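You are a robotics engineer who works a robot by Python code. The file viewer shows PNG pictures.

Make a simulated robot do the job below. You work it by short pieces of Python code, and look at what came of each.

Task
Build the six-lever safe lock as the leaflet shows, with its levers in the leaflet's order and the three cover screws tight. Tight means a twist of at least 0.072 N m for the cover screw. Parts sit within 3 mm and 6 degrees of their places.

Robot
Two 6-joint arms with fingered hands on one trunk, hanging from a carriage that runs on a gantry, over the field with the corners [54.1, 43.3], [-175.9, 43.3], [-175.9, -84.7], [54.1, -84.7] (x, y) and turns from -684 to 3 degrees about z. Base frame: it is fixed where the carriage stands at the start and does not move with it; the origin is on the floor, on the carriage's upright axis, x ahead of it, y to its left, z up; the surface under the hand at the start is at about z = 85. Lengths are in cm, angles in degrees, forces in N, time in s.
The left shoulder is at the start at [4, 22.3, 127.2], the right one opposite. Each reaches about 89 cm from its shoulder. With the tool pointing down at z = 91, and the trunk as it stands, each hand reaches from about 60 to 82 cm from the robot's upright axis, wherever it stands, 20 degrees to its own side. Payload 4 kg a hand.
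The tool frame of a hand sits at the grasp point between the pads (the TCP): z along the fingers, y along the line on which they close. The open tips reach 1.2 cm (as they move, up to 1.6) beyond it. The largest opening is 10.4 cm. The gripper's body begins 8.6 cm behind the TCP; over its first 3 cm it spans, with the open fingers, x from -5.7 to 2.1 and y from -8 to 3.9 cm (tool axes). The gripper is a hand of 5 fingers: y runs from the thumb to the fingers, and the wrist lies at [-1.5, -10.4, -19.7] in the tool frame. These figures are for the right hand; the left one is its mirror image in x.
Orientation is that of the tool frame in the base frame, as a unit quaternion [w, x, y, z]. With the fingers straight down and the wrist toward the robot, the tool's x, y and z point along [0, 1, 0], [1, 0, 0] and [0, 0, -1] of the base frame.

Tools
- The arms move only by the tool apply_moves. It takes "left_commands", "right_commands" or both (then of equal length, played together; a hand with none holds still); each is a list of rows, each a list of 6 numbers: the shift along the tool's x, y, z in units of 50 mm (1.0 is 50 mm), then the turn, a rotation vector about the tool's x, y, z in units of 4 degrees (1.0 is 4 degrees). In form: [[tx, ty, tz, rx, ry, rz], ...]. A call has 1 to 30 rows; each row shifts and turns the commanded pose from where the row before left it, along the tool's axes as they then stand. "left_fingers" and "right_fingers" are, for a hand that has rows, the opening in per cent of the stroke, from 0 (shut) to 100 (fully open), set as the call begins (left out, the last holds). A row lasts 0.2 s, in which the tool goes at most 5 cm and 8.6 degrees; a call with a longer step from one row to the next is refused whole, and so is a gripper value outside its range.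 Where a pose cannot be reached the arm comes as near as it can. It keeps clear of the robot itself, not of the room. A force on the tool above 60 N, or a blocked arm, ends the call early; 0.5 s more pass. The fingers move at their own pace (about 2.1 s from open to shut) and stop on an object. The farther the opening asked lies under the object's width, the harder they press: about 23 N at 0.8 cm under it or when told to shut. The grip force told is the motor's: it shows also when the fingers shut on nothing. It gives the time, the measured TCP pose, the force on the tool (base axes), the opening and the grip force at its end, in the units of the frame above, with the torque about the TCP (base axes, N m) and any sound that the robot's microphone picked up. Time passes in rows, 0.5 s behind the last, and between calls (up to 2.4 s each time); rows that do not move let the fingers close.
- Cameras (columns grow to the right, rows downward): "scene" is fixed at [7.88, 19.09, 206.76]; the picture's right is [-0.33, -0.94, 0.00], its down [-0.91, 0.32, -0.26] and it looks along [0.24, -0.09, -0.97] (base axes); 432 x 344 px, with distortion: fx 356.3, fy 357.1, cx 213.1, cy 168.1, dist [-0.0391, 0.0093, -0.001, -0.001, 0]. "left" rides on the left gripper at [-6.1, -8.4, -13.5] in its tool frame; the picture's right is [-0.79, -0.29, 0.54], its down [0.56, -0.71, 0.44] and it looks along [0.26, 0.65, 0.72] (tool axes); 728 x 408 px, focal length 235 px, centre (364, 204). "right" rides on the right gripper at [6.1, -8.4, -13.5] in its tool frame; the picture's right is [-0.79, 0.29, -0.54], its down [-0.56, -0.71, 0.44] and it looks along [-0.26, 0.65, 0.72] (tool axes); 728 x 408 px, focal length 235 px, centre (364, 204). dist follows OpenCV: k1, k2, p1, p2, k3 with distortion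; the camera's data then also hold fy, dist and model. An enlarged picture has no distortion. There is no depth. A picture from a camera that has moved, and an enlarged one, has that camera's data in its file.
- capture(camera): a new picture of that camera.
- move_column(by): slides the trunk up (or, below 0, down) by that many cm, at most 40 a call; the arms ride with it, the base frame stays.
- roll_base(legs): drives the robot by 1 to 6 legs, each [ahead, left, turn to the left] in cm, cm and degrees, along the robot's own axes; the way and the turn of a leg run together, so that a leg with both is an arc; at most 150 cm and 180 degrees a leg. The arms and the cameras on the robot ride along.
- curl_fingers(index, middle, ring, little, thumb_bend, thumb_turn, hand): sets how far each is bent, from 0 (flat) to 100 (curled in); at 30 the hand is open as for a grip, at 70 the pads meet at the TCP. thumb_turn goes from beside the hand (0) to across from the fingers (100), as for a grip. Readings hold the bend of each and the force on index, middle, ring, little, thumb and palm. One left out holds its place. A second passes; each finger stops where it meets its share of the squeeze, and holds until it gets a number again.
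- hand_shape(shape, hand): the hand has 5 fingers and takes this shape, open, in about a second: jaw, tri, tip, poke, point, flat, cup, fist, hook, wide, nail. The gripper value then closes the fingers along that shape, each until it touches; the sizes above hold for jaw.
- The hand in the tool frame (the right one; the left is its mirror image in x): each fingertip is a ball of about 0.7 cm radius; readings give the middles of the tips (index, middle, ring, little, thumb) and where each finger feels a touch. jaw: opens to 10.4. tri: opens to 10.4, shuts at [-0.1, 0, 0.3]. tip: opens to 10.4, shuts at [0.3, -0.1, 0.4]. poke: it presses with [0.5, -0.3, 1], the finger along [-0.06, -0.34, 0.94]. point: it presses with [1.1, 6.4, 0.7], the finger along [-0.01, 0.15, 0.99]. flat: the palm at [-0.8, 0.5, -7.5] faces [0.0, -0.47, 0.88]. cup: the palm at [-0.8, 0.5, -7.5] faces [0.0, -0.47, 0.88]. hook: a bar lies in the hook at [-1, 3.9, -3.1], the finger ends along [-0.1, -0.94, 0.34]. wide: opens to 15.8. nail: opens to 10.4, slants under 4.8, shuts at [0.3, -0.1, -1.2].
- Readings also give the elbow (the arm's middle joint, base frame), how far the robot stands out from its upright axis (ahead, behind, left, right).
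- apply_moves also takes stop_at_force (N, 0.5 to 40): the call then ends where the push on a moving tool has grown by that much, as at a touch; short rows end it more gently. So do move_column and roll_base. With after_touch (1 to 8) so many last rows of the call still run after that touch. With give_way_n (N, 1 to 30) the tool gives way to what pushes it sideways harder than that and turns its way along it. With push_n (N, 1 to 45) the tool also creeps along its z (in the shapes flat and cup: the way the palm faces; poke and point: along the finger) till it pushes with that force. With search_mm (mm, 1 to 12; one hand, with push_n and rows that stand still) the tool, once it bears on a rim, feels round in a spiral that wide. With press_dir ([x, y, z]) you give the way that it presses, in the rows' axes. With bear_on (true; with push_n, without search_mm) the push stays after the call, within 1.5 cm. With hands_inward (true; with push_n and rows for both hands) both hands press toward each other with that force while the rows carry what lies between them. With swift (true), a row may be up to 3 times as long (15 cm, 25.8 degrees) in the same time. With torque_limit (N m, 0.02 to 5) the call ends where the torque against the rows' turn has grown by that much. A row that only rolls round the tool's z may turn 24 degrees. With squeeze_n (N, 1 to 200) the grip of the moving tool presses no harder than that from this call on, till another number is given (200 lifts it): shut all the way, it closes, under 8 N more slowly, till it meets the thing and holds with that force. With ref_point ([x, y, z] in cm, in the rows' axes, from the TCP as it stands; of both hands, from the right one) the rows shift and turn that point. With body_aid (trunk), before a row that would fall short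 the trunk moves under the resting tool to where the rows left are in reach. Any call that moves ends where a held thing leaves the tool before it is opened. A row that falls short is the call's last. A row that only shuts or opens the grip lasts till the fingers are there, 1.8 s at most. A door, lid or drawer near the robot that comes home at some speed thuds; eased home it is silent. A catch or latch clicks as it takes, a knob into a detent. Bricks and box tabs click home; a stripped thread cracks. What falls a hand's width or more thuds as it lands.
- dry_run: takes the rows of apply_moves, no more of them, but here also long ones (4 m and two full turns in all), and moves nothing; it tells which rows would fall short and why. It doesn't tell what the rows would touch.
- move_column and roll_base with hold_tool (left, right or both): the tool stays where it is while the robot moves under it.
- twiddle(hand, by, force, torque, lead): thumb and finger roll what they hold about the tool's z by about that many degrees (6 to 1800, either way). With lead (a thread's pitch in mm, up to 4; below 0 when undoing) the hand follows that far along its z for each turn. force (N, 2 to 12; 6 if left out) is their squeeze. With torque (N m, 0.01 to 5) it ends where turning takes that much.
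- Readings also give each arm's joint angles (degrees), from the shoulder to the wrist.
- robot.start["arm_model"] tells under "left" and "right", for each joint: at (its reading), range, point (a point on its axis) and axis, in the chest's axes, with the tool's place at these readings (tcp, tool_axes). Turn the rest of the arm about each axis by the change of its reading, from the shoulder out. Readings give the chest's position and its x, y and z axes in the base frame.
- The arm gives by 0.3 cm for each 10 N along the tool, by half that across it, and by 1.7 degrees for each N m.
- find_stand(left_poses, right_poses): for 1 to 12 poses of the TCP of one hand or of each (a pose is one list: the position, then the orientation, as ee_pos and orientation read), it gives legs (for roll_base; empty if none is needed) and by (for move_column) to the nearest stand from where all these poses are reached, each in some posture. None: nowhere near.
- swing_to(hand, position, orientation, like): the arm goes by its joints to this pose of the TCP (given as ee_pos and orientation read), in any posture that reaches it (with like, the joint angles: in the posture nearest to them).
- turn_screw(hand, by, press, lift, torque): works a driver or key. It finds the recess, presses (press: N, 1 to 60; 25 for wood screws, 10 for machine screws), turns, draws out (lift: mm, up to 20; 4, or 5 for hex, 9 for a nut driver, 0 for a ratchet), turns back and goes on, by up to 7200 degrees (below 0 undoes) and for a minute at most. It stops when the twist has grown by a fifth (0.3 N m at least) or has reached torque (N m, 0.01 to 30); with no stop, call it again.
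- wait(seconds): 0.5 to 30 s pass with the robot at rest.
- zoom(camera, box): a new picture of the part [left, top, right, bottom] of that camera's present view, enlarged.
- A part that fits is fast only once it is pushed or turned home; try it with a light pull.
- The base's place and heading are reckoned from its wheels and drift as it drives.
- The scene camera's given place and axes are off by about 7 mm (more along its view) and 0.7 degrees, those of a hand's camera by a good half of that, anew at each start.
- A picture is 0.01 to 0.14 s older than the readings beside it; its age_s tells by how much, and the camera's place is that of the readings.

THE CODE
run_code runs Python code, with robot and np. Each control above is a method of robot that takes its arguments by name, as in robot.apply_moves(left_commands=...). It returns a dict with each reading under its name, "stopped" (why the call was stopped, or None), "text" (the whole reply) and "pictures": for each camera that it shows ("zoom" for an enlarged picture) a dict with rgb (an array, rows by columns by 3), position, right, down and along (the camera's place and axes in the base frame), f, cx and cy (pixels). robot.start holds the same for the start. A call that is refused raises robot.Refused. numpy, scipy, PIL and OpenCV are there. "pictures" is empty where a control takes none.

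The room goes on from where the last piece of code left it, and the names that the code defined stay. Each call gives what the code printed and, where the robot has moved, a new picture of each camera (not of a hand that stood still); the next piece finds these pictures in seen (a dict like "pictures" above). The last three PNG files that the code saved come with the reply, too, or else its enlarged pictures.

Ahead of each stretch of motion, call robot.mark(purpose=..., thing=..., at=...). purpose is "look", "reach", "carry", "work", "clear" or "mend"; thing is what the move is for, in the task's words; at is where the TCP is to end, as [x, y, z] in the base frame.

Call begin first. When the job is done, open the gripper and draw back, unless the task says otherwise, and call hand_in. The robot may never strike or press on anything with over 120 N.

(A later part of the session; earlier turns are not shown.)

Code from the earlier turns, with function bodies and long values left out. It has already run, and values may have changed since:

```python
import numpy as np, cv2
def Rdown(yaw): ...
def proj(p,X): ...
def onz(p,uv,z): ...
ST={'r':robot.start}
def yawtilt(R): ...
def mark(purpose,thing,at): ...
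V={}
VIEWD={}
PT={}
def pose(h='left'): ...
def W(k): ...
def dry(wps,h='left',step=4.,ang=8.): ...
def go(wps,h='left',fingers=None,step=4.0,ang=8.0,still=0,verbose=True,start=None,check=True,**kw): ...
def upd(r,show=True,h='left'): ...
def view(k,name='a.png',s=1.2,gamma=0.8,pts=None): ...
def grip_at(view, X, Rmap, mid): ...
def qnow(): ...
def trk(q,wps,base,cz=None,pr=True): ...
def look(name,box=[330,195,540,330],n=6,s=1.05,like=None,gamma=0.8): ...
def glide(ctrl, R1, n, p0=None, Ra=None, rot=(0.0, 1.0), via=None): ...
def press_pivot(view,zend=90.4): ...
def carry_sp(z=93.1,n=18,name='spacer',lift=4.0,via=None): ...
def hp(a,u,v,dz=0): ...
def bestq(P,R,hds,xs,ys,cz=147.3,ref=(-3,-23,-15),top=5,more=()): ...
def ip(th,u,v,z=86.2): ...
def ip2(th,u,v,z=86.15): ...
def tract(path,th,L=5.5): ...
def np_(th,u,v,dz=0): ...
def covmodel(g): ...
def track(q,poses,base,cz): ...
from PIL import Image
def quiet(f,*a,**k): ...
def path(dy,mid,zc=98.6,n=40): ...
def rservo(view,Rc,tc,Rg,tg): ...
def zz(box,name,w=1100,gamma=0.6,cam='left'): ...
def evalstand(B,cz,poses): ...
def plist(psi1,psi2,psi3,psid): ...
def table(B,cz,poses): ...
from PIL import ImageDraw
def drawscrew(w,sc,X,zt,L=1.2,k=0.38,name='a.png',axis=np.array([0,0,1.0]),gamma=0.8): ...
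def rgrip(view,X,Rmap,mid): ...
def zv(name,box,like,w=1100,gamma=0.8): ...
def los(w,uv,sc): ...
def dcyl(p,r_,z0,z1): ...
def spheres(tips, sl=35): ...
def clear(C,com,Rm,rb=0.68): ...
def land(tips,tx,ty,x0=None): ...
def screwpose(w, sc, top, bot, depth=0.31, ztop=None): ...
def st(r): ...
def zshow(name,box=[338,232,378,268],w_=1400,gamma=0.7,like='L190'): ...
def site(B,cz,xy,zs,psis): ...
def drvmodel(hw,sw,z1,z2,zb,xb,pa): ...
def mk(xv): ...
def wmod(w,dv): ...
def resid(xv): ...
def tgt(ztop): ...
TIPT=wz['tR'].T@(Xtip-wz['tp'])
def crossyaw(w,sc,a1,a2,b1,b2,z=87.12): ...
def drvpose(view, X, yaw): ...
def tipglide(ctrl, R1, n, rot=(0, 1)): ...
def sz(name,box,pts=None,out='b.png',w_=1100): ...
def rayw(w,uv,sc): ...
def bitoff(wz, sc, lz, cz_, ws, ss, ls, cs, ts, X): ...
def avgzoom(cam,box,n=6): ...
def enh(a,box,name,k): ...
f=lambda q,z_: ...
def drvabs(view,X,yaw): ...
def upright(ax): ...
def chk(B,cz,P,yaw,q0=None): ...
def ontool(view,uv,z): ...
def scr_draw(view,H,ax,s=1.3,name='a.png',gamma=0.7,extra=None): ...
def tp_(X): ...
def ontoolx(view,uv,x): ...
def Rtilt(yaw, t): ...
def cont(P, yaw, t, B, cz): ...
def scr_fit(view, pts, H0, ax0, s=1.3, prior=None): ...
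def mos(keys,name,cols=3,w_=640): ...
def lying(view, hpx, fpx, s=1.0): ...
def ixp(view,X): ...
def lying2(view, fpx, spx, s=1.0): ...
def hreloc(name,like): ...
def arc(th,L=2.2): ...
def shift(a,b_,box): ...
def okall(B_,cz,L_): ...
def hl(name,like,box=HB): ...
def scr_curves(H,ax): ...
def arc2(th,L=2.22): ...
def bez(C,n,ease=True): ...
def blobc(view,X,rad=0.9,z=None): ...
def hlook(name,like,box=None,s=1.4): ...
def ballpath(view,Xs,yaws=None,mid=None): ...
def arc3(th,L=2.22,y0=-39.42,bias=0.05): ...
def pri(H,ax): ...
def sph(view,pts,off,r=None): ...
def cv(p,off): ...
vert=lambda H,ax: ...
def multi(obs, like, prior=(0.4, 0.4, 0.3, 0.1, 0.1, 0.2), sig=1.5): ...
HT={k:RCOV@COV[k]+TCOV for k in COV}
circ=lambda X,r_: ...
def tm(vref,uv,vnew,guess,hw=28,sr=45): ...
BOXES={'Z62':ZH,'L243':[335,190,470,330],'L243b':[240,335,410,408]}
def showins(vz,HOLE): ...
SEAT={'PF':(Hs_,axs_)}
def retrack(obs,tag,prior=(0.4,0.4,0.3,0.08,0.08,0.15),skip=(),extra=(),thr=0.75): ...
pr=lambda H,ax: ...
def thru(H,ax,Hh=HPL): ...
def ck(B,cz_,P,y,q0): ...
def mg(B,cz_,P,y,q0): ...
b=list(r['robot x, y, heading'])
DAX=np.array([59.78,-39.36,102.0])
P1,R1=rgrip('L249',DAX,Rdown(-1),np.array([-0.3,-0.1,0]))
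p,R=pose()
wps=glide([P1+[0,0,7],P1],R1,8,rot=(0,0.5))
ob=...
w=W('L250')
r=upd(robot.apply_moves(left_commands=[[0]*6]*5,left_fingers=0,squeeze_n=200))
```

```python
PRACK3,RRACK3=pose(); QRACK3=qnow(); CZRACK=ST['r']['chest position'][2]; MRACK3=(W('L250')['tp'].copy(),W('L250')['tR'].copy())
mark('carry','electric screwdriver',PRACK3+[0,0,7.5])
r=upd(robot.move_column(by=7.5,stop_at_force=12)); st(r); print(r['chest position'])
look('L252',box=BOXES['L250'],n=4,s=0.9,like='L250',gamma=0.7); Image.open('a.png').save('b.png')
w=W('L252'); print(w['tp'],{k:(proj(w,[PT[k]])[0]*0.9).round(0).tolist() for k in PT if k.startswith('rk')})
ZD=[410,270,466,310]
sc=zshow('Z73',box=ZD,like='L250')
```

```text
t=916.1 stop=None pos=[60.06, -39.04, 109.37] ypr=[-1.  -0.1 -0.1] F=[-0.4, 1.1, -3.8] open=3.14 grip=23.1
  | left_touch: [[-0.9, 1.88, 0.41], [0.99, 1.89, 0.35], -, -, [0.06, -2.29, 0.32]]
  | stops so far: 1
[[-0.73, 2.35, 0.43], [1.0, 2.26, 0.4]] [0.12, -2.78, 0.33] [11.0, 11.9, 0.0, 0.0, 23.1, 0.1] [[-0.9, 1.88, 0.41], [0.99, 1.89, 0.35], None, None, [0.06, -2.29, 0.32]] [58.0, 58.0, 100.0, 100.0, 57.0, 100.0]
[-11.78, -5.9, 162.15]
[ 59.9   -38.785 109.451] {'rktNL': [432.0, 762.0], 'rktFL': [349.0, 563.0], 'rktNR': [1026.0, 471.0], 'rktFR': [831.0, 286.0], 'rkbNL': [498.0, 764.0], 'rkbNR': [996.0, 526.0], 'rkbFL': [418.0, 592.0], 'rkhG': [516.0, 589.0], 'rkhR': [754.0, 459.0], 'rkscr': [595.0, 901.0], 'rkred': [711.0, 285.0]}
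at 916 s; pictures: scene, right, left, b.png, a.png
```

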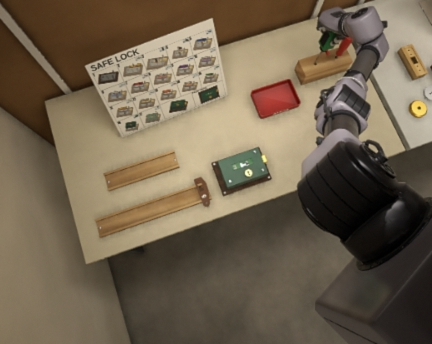

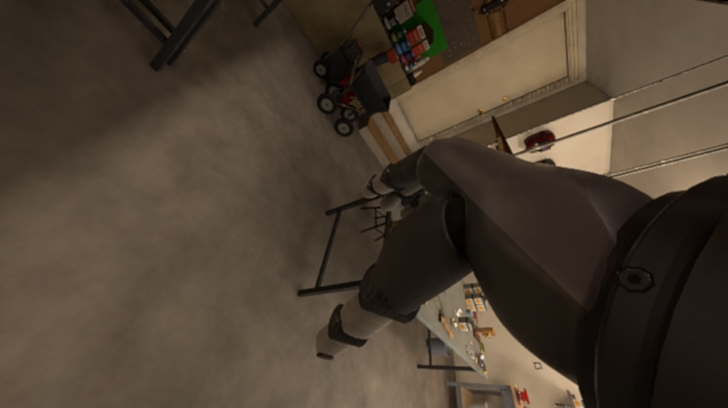

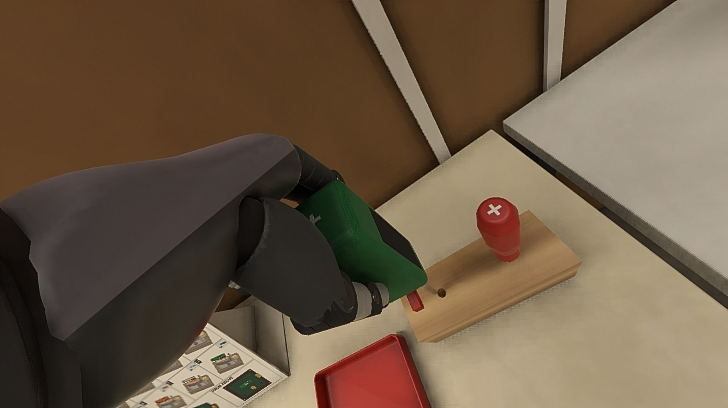

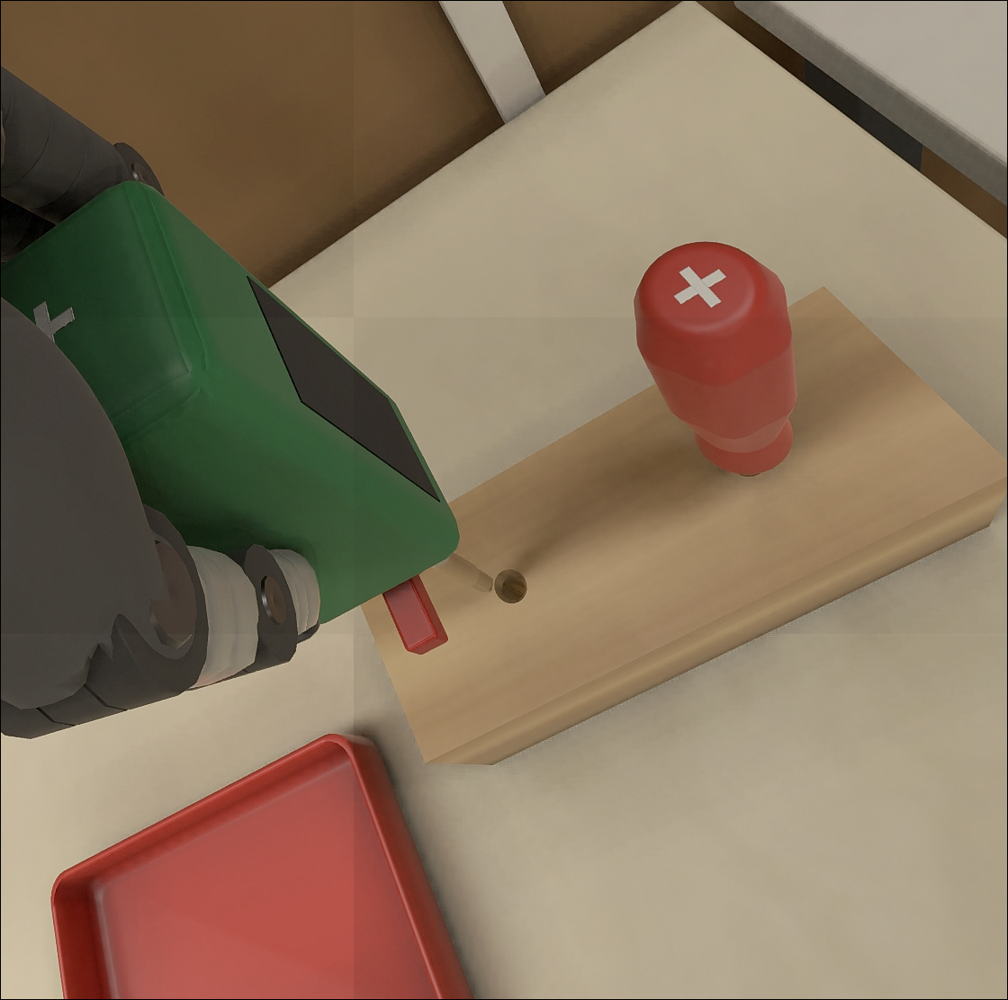

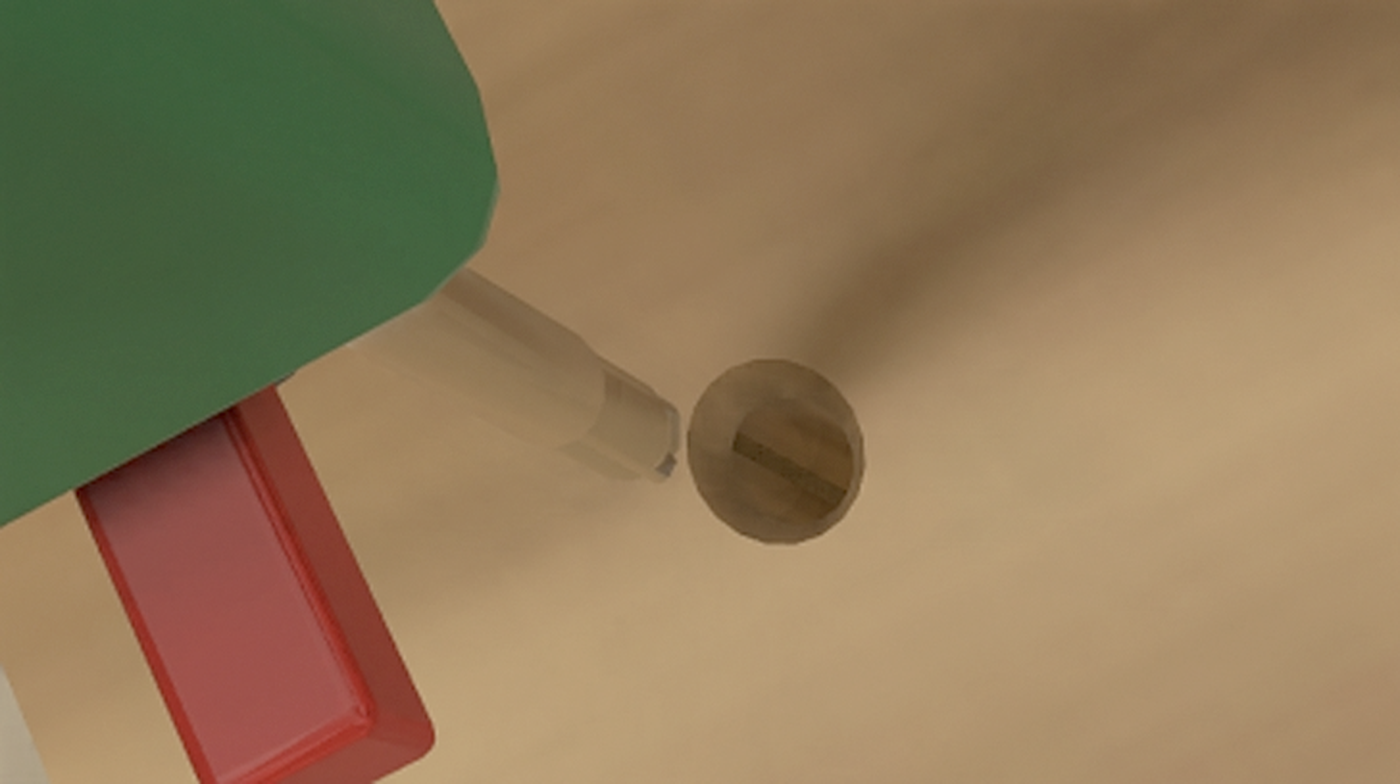

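```python
ob=[('L252',PT[k],np.array(v,float)/0.9) for k,v in {'rktNL':(425,762),'rktFR':(824,287),'rkbNL':(493,764),'rkbNR':(990,525),'rkred':(699,287)}.items()]+[('Z73',PT['rkhG'],np.array((776,451))/sc)]
multi(ob,'L250',prior=(0.4,0.4,0.2,0.15,0.15,0.3),sig=2)
w=W('Z73'); print(w['tp'])
print('old', (proj(W('Z34'),[W('Z34')['tp']+W('Z34')['tR']@TIPT])[0]*sc).round(0), (proj(W('Z29'),[W('Z29')['tp']+W('Z29')['tR']@TIPT])[0]*sc).round(0))
for z in (15.8,15.92,16.05): print(ontool('Z73',np.array((655,440))/sc,z).round(2))
# body features: compare with the pose in the rack (vertical, known)
w0=W('L250'); w1=W('L252')
def intoolv(w,X): return w['tR'].T@(X-w['tp'])
ctop=onz(w0,np.array((46,323))/0.9,107.2)[0]; print('top in rack',ctop.round(2),intoolv(w0,ctop).round(2),'now',ontool('L252',np.array((54,319))/0.9,intoolv(w0,ctop)[2]).round(2))
sc_=sz('S60',[300,25,350,85],pts=[PT['rkhG']],out='b.png',w_=900)
w=W('Z34'); Image.fromarray(((w['rgb']/255.)**0.7*255).astype(np.uint8)).resize((1400,784),Image.LANCZOS).save('a.png')
```

```text
multi [-0.318 -0.047 -0.018 -0.066  0.109 -0.027] res [ 1.1 -1.   0.1 -1.1 -0.1 -0.3 -1.   1.3  0.3 -0.7 -0.4  2.1]
[ 59.817 -38.972 109.409]
old [682. 472.] [682. 472.]
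[-0.04  0.08 15.8 ]
[-0.01  0.11 15.92]
[ 0.02  0.15 16.05]
top in rack [ 60.35 -39.28 107.2 ] [-0.27  0.46 -5.24] now [-0.43  0.43 -5.24]
at 916 s; pictures: b.png, a.png
```

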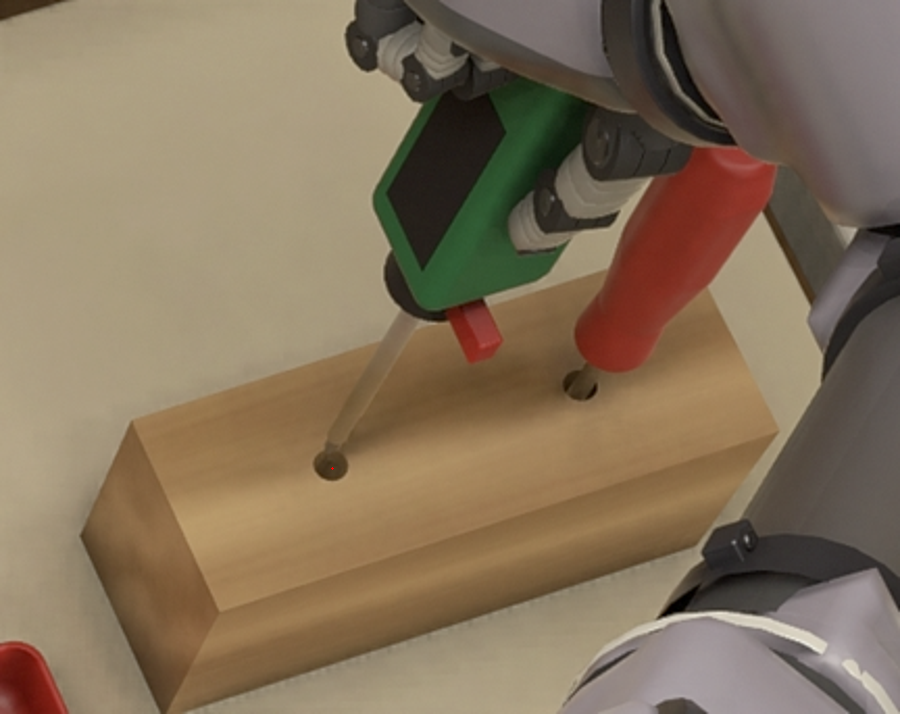

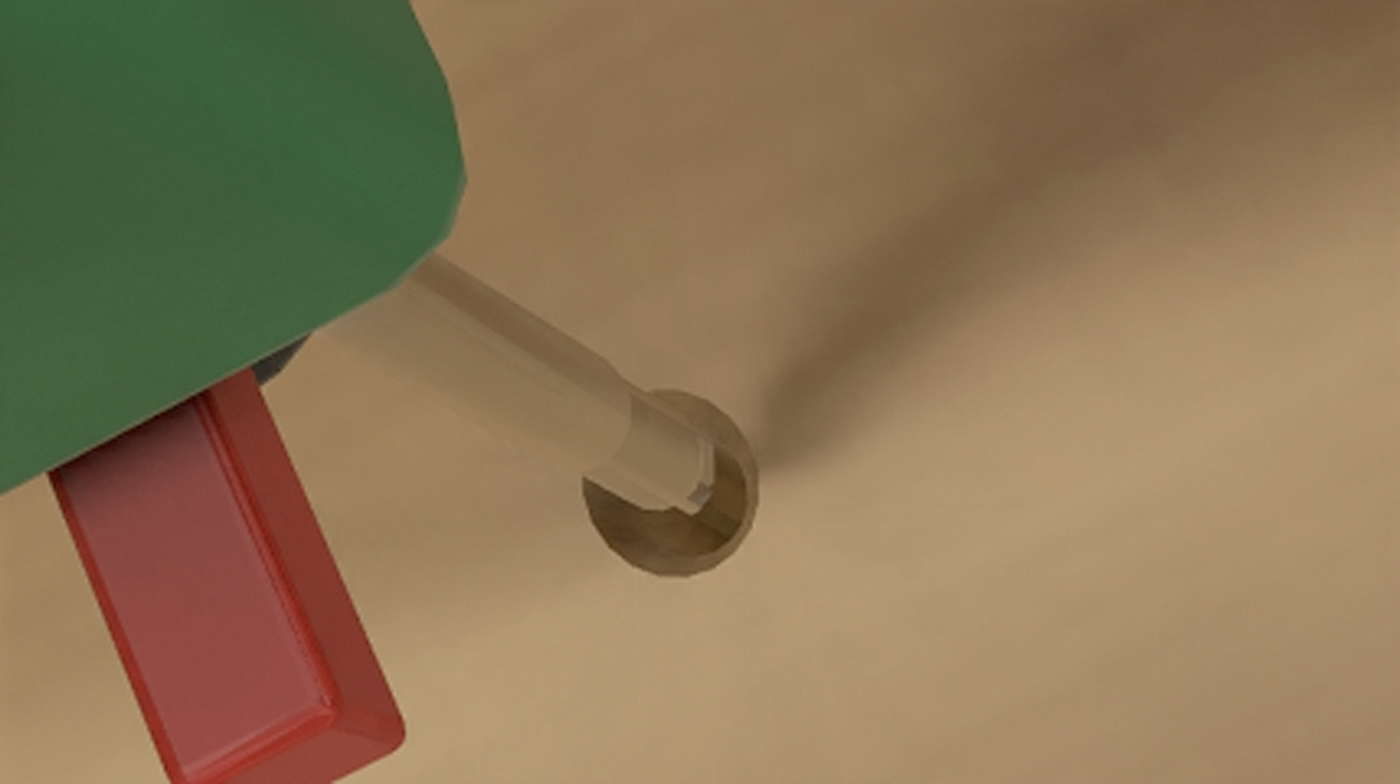

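```python
TIPT=ontool('Z73',np.array((648,440))/sc,15.91); print(TIPT)
ax_,o1,o2_=bitoff(W('Z73'),sc,[(432,318),(648,440)],(776,451),W('S60'),sc_,[(410,316),(339,442)],(331,465),(333,455),PT['rkhG'])
w=W('Z73'); print('axis in tool',(w['tR'].T@ax_).round(3),'tip in tool',(w['tR'].T@(PT['rkhG']+o2_-w['tp'])).round(2))
```

```text
[ 0.025  0.126 15.91 ]
axis [ 0.003  0.02  -1.   ] at mark [-0.101  0.325  0.   ] tip [-0.133  0.286  0.943] [-0.104  0.306  0.943] shift px [-2. 10.] [1. 4.]
axis in tool [0.02  0.004 1.   ] tip in tool [-0.08 -0.12 16.08]
at 916 s; pictures: none, as the robot has not moved
```

```python
sc_=sz('S61',[308,36,332,58],pts=[PT['rkhG']],out='b.png',w_=1000)
ws=W('S61'); w=W('Z73')
im=Image.fromarray(((ws['rgb']/255.)**0.8*255).astype(np.uint8)); im=im.resize((1000,int(im.size[1]*sc_)),Image.LANCZOS); d=ImageDraw.Draw(im)
d.line([tuple(x) for x in proj(ws,circ(PT['rkhG'],0.6))*sc_],fill=(0,255,0))
for T,col in ((TIPT,(255,0,0)),):
    pts_=[w['tp']+w['tR']@(T-np.array([0.03,0.01,1])*t) for t in (0,6)]
    d.line([tuple(x) for x in proj(ws,pts_)*sc_],fill=col)
im.save('b.png')
```

```text
at 916 s; pictures: b.png
```

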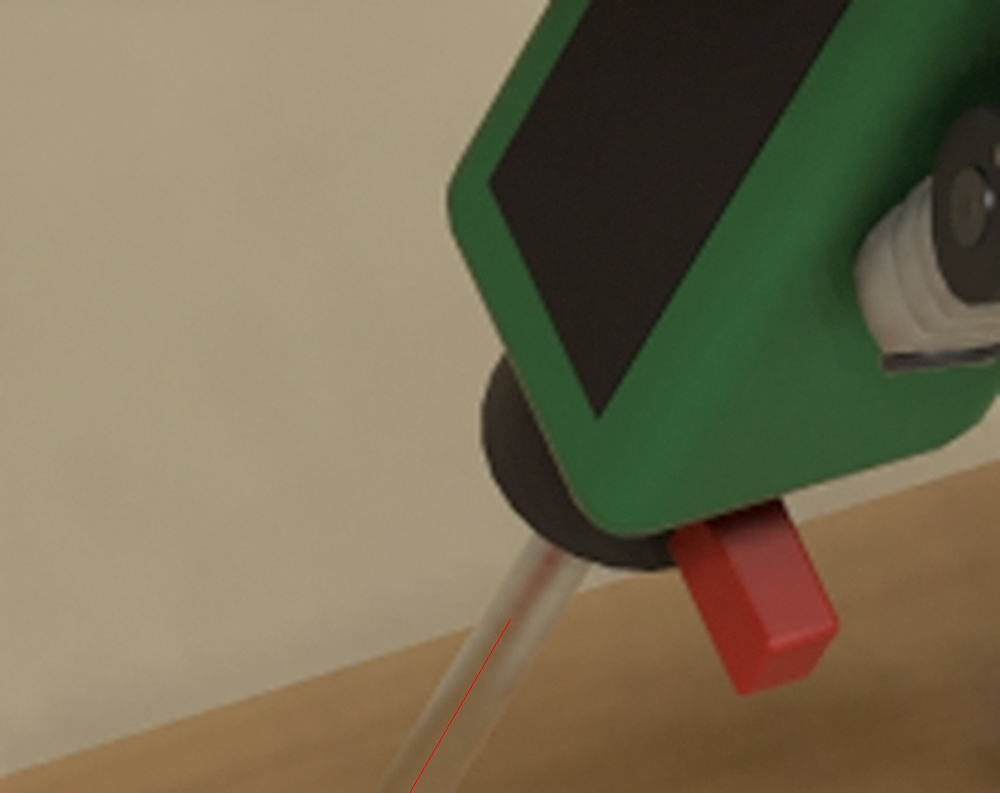

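```python
def sbit(name,box,view_,X,r_,w_=1000):
    sc_=sz(name,box,pts=[X],out='b.png',w_=w_); ws=W(name); w=W(view_)
    im=Image.fromarray(((ws['rgb']/255.)**0.8*255).astype(np.uint8)); im=im.resize((w_,int(im.size[1]*sc_)),Image.LANCZOS); d=ImageDraw.Draw(im)
    d.line([tuple(x) for x in proj(ws,circ(X,r_))*sc_],fill=(0,255,0))
    d.line([tuple(x) for x in proj(ws,[w['tp']+w['tR']@(TIPT-np.array([0.025,0.005,1])*t) for t in (0,6)])*sc_],fill=(255,0,0))
    im.save('b.png'); return sc_
sc_=sbit('S62',[308,51,328,68],'Z73',PT['rkhG'],0.5)
```

```text
at 916 s; pictures: b.png
```

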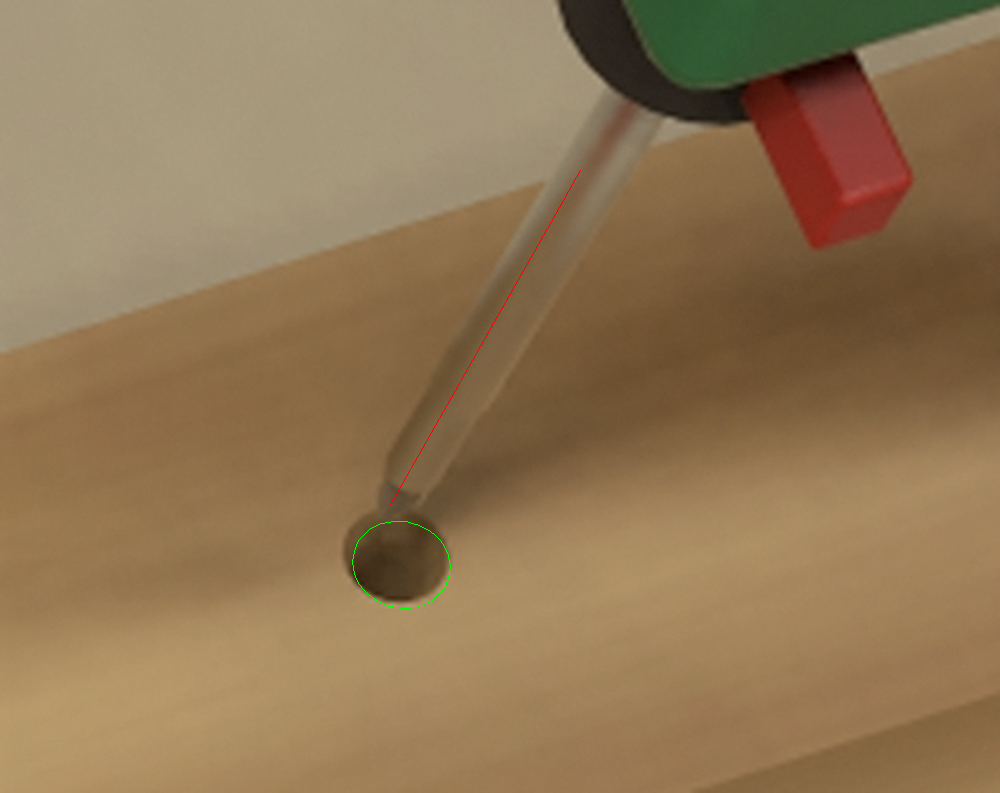

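```python
TIPT=np.array([-0.02,0.07,15.85]); AXT=np.array([0.023,0.006,1.0]); AXT/=np.linalg.norm(AXT)
def Rdrv(yaw): return upright(Rdown(yaw)@AXT)@Rdown(yaw)
print(Rdrv(25)@AXT)
P1,R1=grip_at('Z73',SEAT['PF'][0]+[0,0,1.6],Rdrv(25),TIPT); p,R=pose(); T1=P1+R1@TIPT; T0=p+R@TIPT; print(T0,T1)
wps=tipglide([T0+[0,0,3],T1+[6,-8,3],T1+[0,0,2],T1],R1,17)
for P,R_,_ in wps: print((P+R_@TIPT).round(0),end=' ')
trk(qnow(),wps,b); print(dry(wps)['text'][:60])
mark('carry','electric screwdriver',P1)
r=go(wps,still=1); st(r)
BOXES['L253']=[340,235,500,385]
look('L253',box=BOXES['L253'],n=4,s=1.5,like='Z73',gamma=0.6)
w=W('L253'); print({k:(proj(w,[HT[k]])[0]*1.5).round(0).tolist() for k in ('PF','PN','kFR','kNR','bNR','bFR','wiFR','wiNR')},{k:(proj(w,[PT[k]])[0]*1.5).round(0).tolist() for k in ('wFR','wNR')})
Image.open('a.png').save('c.png')
sc=zshow('Z74',box=ZD,like='Z73')
```

```text
[-0.  0. -1.]
[ 60.21  -38.935  93.577] [36.529 -6.215 94.68 ]
[ 60. -39.  94.] [ 60. -38.  94.] [ 59. -37.  95.] [ 58. -36.  95.] [ 56. -33.  96.] [ 53. -30.  96.] [ 51. -26.  96.] [ 48. -21.  97.] [ 45. -18.  97.] [ 42. -14.  97.] [ 40. -11.  96.] [39. -9. 96.] [38. -8. 96.] [37. -7. 95.] [37. -6. 95.] [37. -6. 95.] [37. -6. 95.] q [-37.  17. 120. -23. -87. 102.] margin 23 J2min 14 err 0.00 ymax 19 maxstep 9
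every row is in reach
left fingertips at the last pose, as n
t=920.1 stop=None pos=[36.18, -6.09, 110.42] ypr=[25.2  0.2 -1.2] F=[-0.8, -0.2, -3.8] open=3.14 grip=22.7
  | left_touch: [[-0.86, 1.95, 0.41], [0.98, 1.93, 0.38], -, -, [0.16, -2.35, 0.29]]
  | stops so far: 1
[[-0.73, 2.35, 0.43], [1.0, 2.26, 0.4]] [0.12, -2.78, 0.33] [11.0, 11.6, 0.1, 0.0, 22.5, 0.1] [[-0.86, 1.95, 0.41], [0.98, 1.93, 0.38], None, None, [0.16, -2.35, 0.29]] [58.0, 58.0, 100.0, 100.0, 57.0, 100.0]
{'PF': [606.0, 357.0], 'PN': [639.0, 740.0], 'kFR': [682.0, 296.0], 'kNR': [732.0, 850.0], 'bNR': [783.0, 829.0], 'bFR': [731.0, 336.0], 'wiFR': [526.0, 432.0], 'wiNR': [530.0, 539.0]} {'wFR': [769.0, 308.0], 'wNR': [836.0, 880.0]}
at 920 s; pictures: scene, left, c.png, a.png
```

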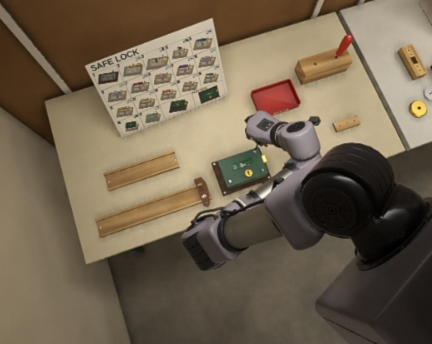

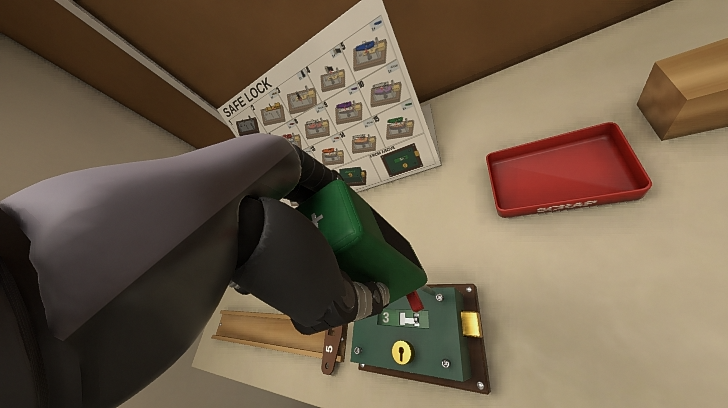

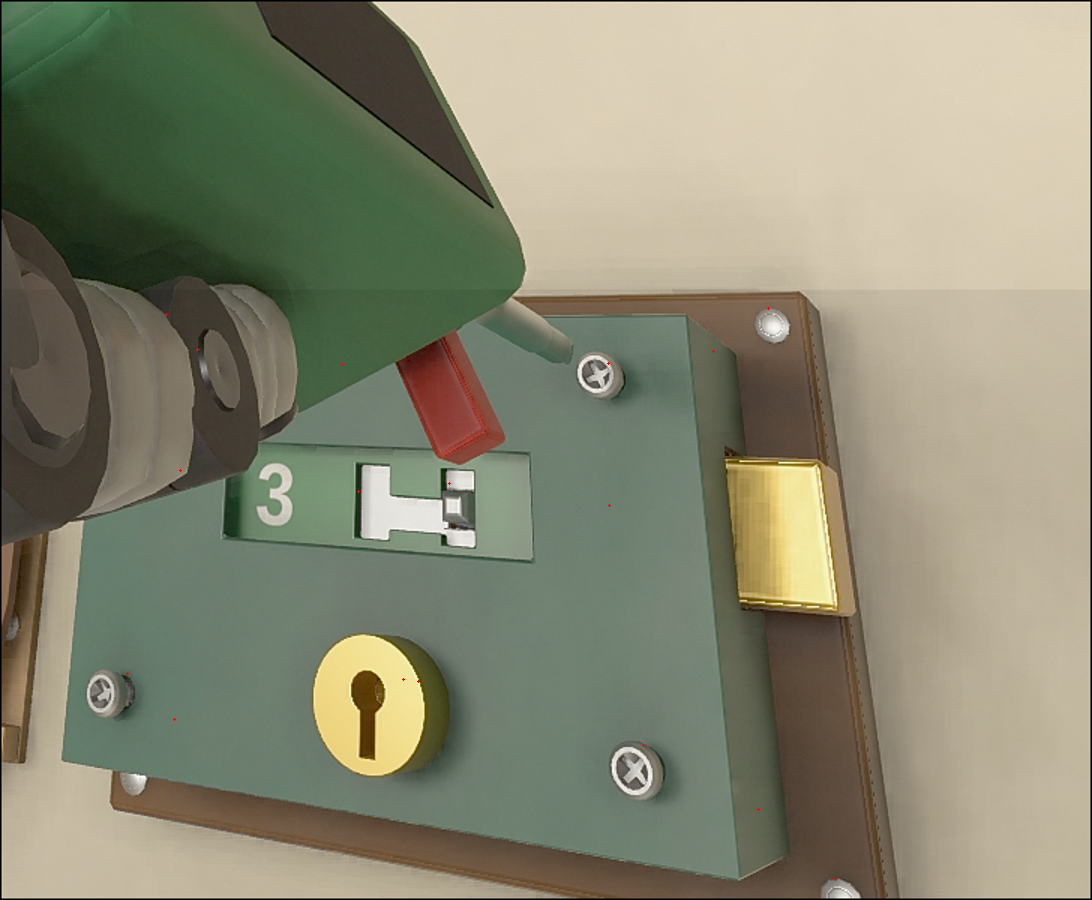

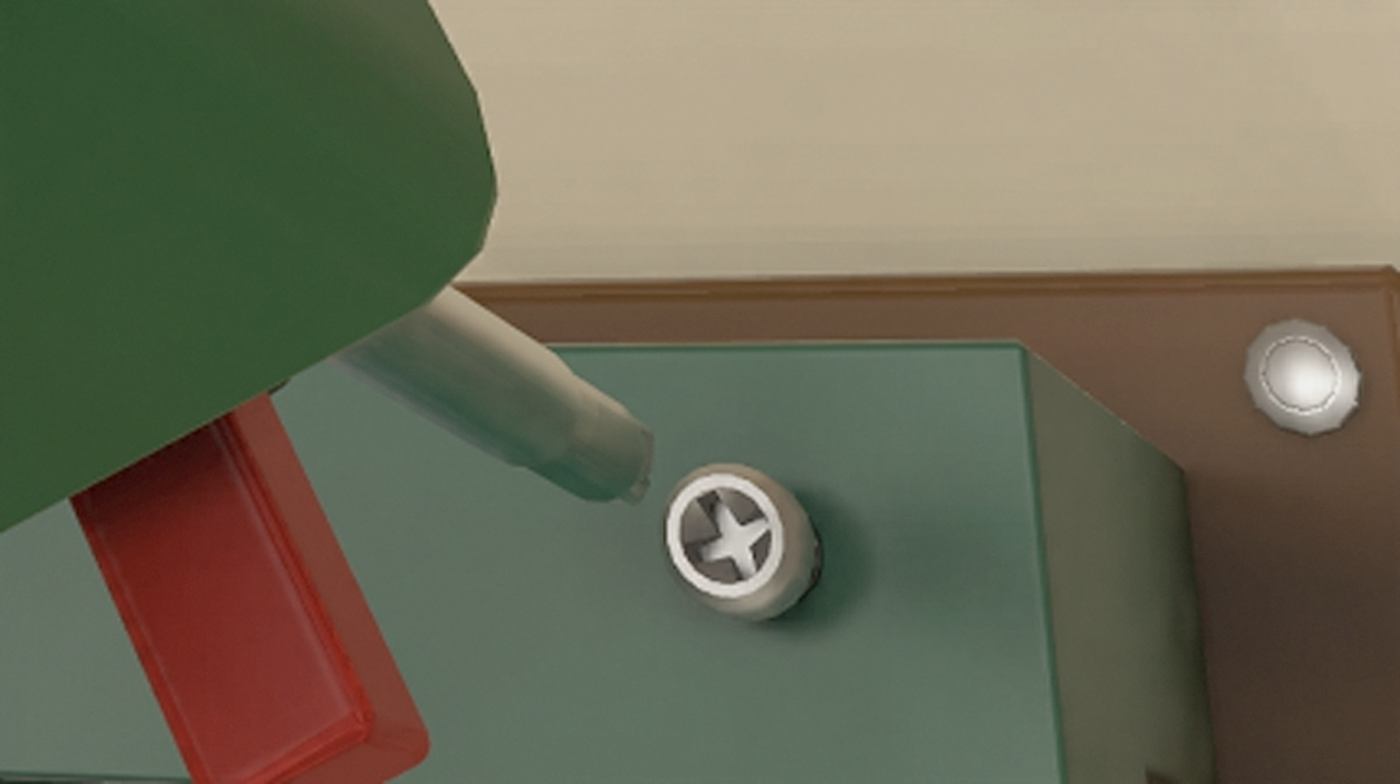

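```python
ob=[('L253',X,np.array(v,float)/1.5) for X,v in ((HT['kFR'],(686,315)),(HT['kNR'],(738,880)),(HT['bNR'],(789,856)),(HT['wiFR'],(530,452)),(HT['wiNR'],(535,562)),(PT['wFR'],(772,325)),(HT['kNL'],(61,761)),(SEAT['PN'][0],(633,769)),(SEAT['PL'][0],(101,692)))]+[('Z74',SEAT['PF'][0],np.array((724,535))/sc)]
multi(ob,'Z73',prior=(0.6,0.6,0.15,0.4,0.4,0.6),sig=1.5)
w=W('Z74'); print(w['tp'],yawtilt(w['tR']))
TIPT=ontool('Z74',np.array((620,463))/sc,15.85)-np.array([0.03,0.04,0]); print(TIPT)
XS=onz(w,np.array((724,535))/sc,SEAT['PF'][0][2])[0]; print('tip-head',(w['tp']+w['tR']@TIPT-XS).round(2))
sc_=sbit('S63',[246,138,266,156],'Z74',XS,0.34)
```

```text
multi [ 0.026  0.002 -0.04  -0.066 -0.069 -0.274] res [ 0.1  0.1  0.9 -1.   0.3 -1.  -0.8  0.5 -1.2 -0.1  0.4  0.9  0.5 -0.4 -0.6  1.3 -0.7  0.2  1.  -0.5]
[ 36.295  -6.011 110.502] [24.971  0.143 -1.162]
[ 0.199  0.027 15.85 ]
tip-head [0.15 0.11 1.58]
at 920 s; pictures: b.png
```

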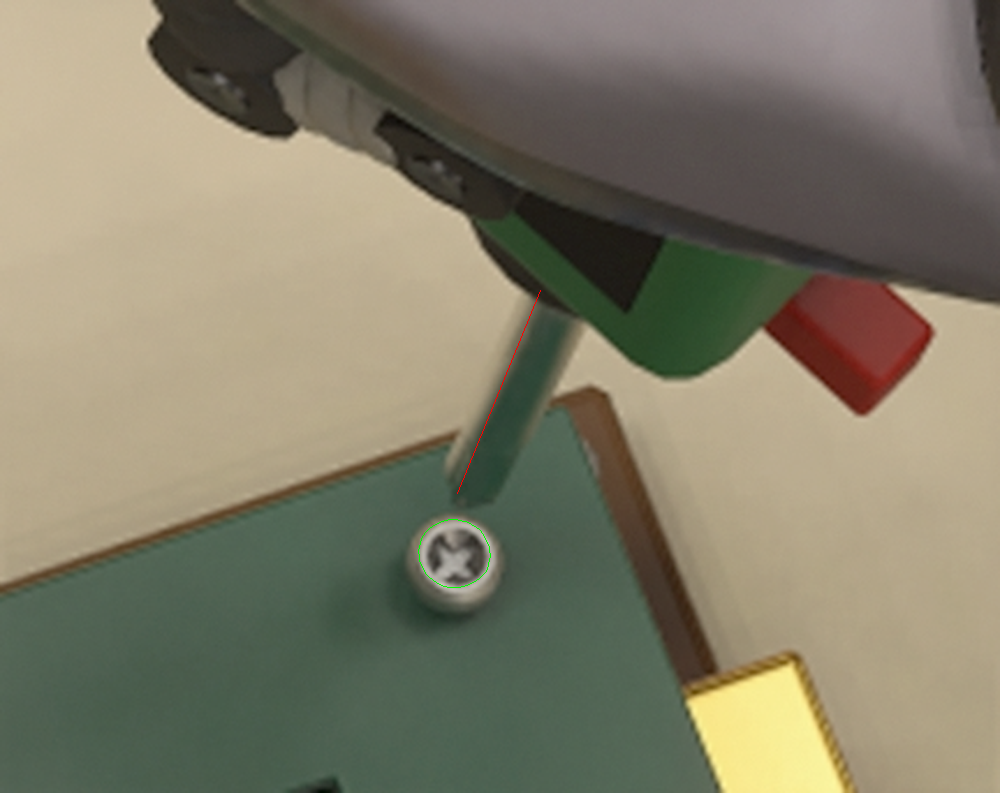

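```python
ax_,o1,o2_=bitoff(W('Z74'),sc,[(398,325),(618,460)],(724,535),W('S63'),sc_,[(548,320),(477,470)],(455,554),(468,494),XS)
w=W('Z74'); print('axis in tool',(w['tR'].T@ax_).round(3),'tip in tool',(w['tR'].T@(XS+o2_-w['tp'])).round(2))
```

```text
axis [-0.    0.03 -1.  ] at mark [0.119 0.096 0.   ] tip [0.109 0.031 1.607] [0.12  0.049 1.607] shift px [0. 0.] [-1. -0.]
axis in tool [0.047 0.015 0.999] tip in tool [ 0.15 -0.03 15.83]
at 920 s; pictures: none, as the robot has not moved
```

```python
TIPT=np.array([0.16,-0.02,15.84]); AXT=np.array([0.04,0.011,1.0]); AXT/=np.linalg.norm(AXT)
P1,R1=rgrip('Z74',XS+[0,0,0.6],Rdrv(25),TIPT)
wps=tipglide([P1+R1@TIPT+[0,0,0.4],P1+R1@TIPT],R1,4)
mark('work','cover screw',P1)
r=go(wps,still=1); st(r)
BOXES['Z74']=ZD
REFD=[('L253',X,proj(W('L253'),[X])[0]) for X in (HT['kFR'],HT['kNR'],HT['wiNR'],PT['wFR'],HT['kNL'],SEAT['PN'][0],SEAT['PL'][0],HT['boss'])]
o2,new=retrack(REFD,'b',extra=['Z74'],prior=(0.4,0.4,0.15,0.2,0.2,0.2))
def showbit(vz,X,name,box):
    w=W(vz); print('tip-head',(w['tp']+w['tR']@TIPT-X).round(2),'axis',(w['tR']@AXT).round(3))
    im=Image.fromarray(((w['rgb']/255.)**0.65*255).astype(np.uint8)).resize((1400,784),Image.LANCZOS); d=ImageDraw.Draw(im)
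    d.line([tuple(x) for x in proj(w,circ(X,0.34))*sc],fill=(0,255,0))
    d.line([tuple(x) for x in proj(w,[w['tp']+w['tR']@(TIPT-AXT*t) for t in (0,5)])*sc],fill=(255,0,0)); im.save('a.png')
    return sbit(name,box,vz,X,0.34) if box else None
sc_=showbit(new['Z74'],XS,'S64',[246,138,266,156])
```

```text
t=921.2 stop=None pos=[36.05, -5.85, 109.47] ypr=[25.3  1.  -2.5] F=[0.6, -0.4, -2.9] open=3.14 grip=22.7
  | left_touch: [[-0.9, 1.85, 0.26], [1.02, 1.86, 0.36], -, -, [-0.02, -2.24, 0.29]]
  | stops so far: 1
[[-0.73, 2.35, 0.43], [1.0, 2.26, 0.4]] [-0.08, -2.87, 0.32] [11.6, 10.3, 0.0, 0.1, 21.8, 0.0] [[-0.9, 1.85, 0.26], [1.02, 1.86, 0.36], None, None, [-0.02, -2.24, 0.29]] [58.0, 58.0, 100.0, 100.0, 57.0, 100.0]
lost 4 0
multi [ 0.019  0.048 -0.031 -0.1   -0.054 -0.167] res [-0.1 -1.1  0.1  0.1 -0.2  0.1 -0.1  0.6 -0.2 -0.1  0.4 -0.1  0.1  0.6]
tip-head [-0.07 -0.    0.53] axis [-0.001 -0.001 -1.   ]
at 921 s; pictures: scene, left, a.png, b.png
```

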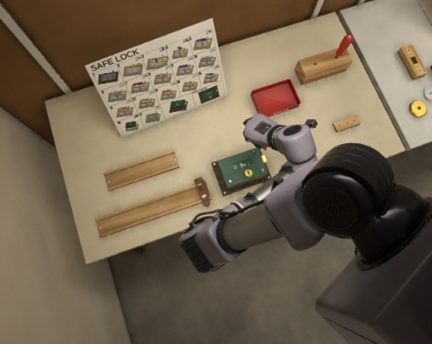

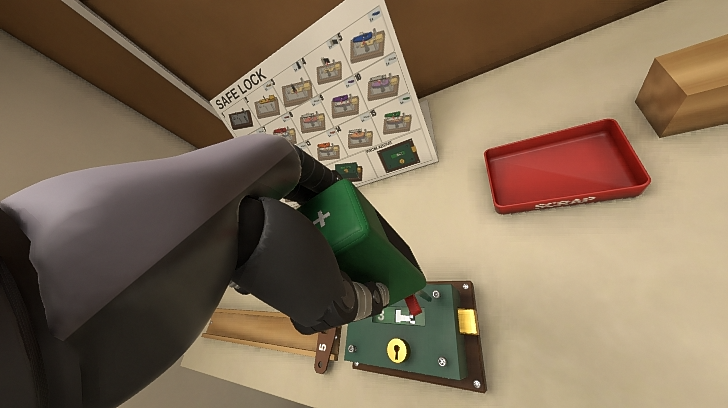

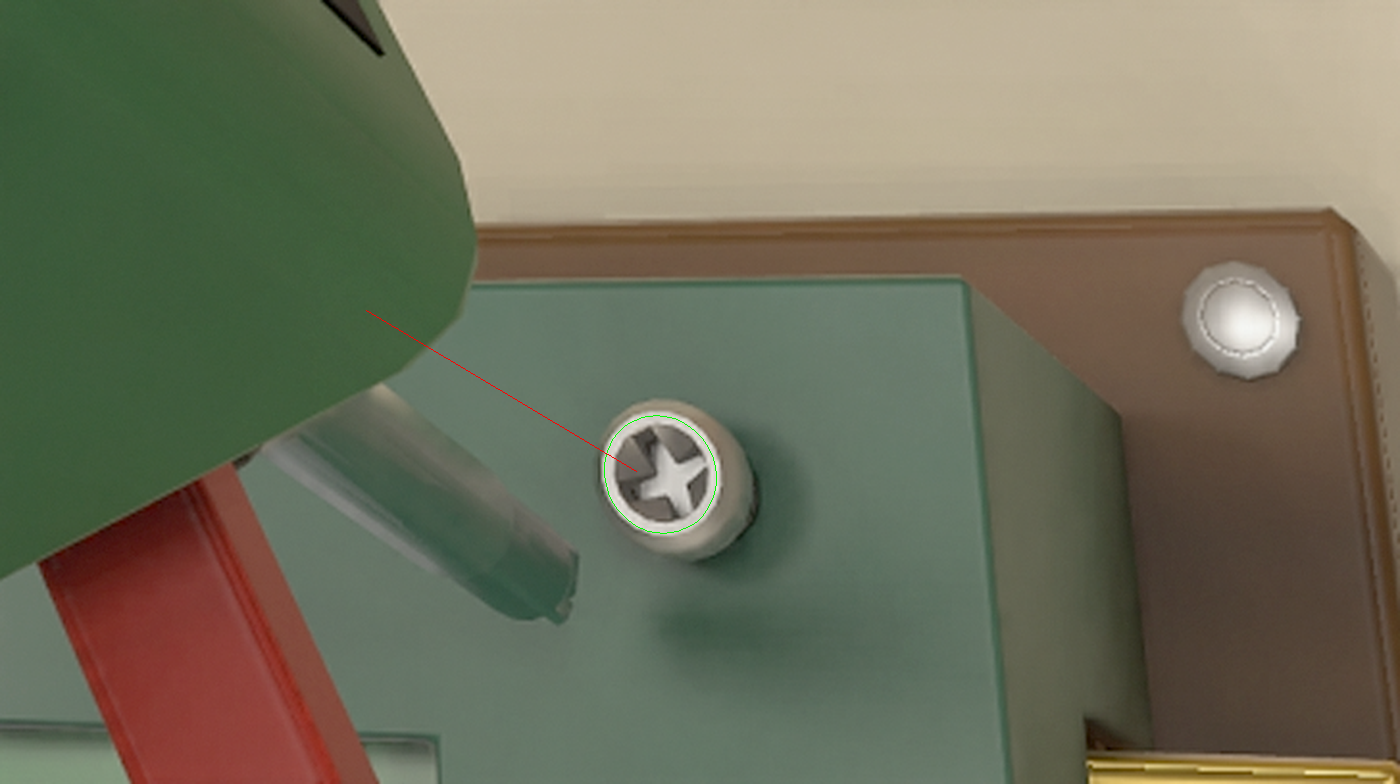

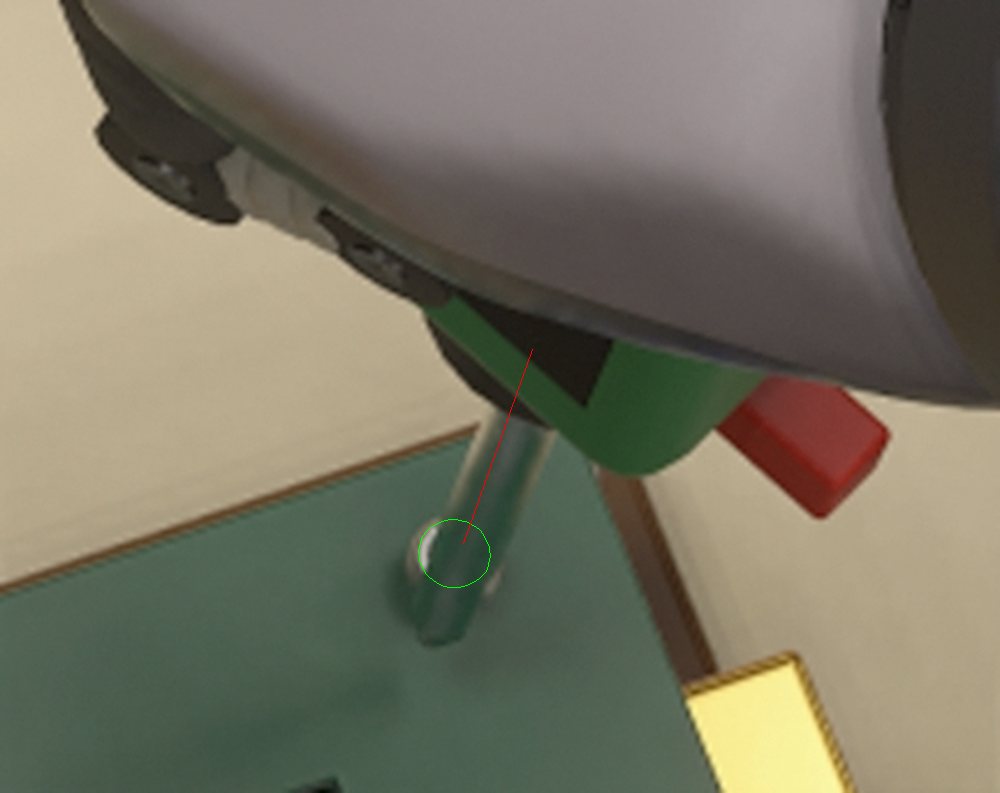

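```python
zv('Z75',ZD,new['Z74'])
print(shift(V[new['Z74']]['rgb'],V['Z75']['rgb'],(20,220,320,400)))
look('L254',box=[250,130,470,340],n=4,s=1.1,like=new['Z74'],gamma=0.6)
ims=[]
for k in ('L251','L252','L254'):
    w=W(k); c=proj(w,[w['tp']])[0]; x,y=int(c[0]),int(c[1])
    ims.append(Image.fromarray(((w['rgb']/255.)**0.6*255).astype(np.uint8)).crop((x-270,y-360,x+290,y+260)))
M_=Image.new('RGB',(1680,620))
for i,im in enumerate(ims): M_.paste(im,(560*i,0))
M_.save('b.png')
ax_,o1,o2_=bitoff(W('Z75'),sc,[(325,418),(543,583)],(661,474),W('S64'),sc_,[(522,430),(440,625)],(455,554),(438,632),XS)
w=W('Z75'); print('axis in tool',(w['tR'].T@ax_).round(3),'tip in tool',(w['tR'].T@(XS+o2_-w['tp'])).round(2), ontool('Z75',np.array((543,585))/sc,15.82).round(2))
```

```text
(array([-0.01, -0.02], dtype=float32), 1.0)
axis [-0.041  0.044 -0.998] at mark [-0.782  0.553  0.   ] tip [-0.77   0.528  0.415] [-0.765  0.535  0.415] shift px [-1.  0.] [-1. -0.]
axis in tool [ 0.098 -0.005  0.995] tip in tool [ 0.94 -0.42 15.93] [ 0.98 -0.35 15.82]
at 921 s; pictures: a.png, b.png
```

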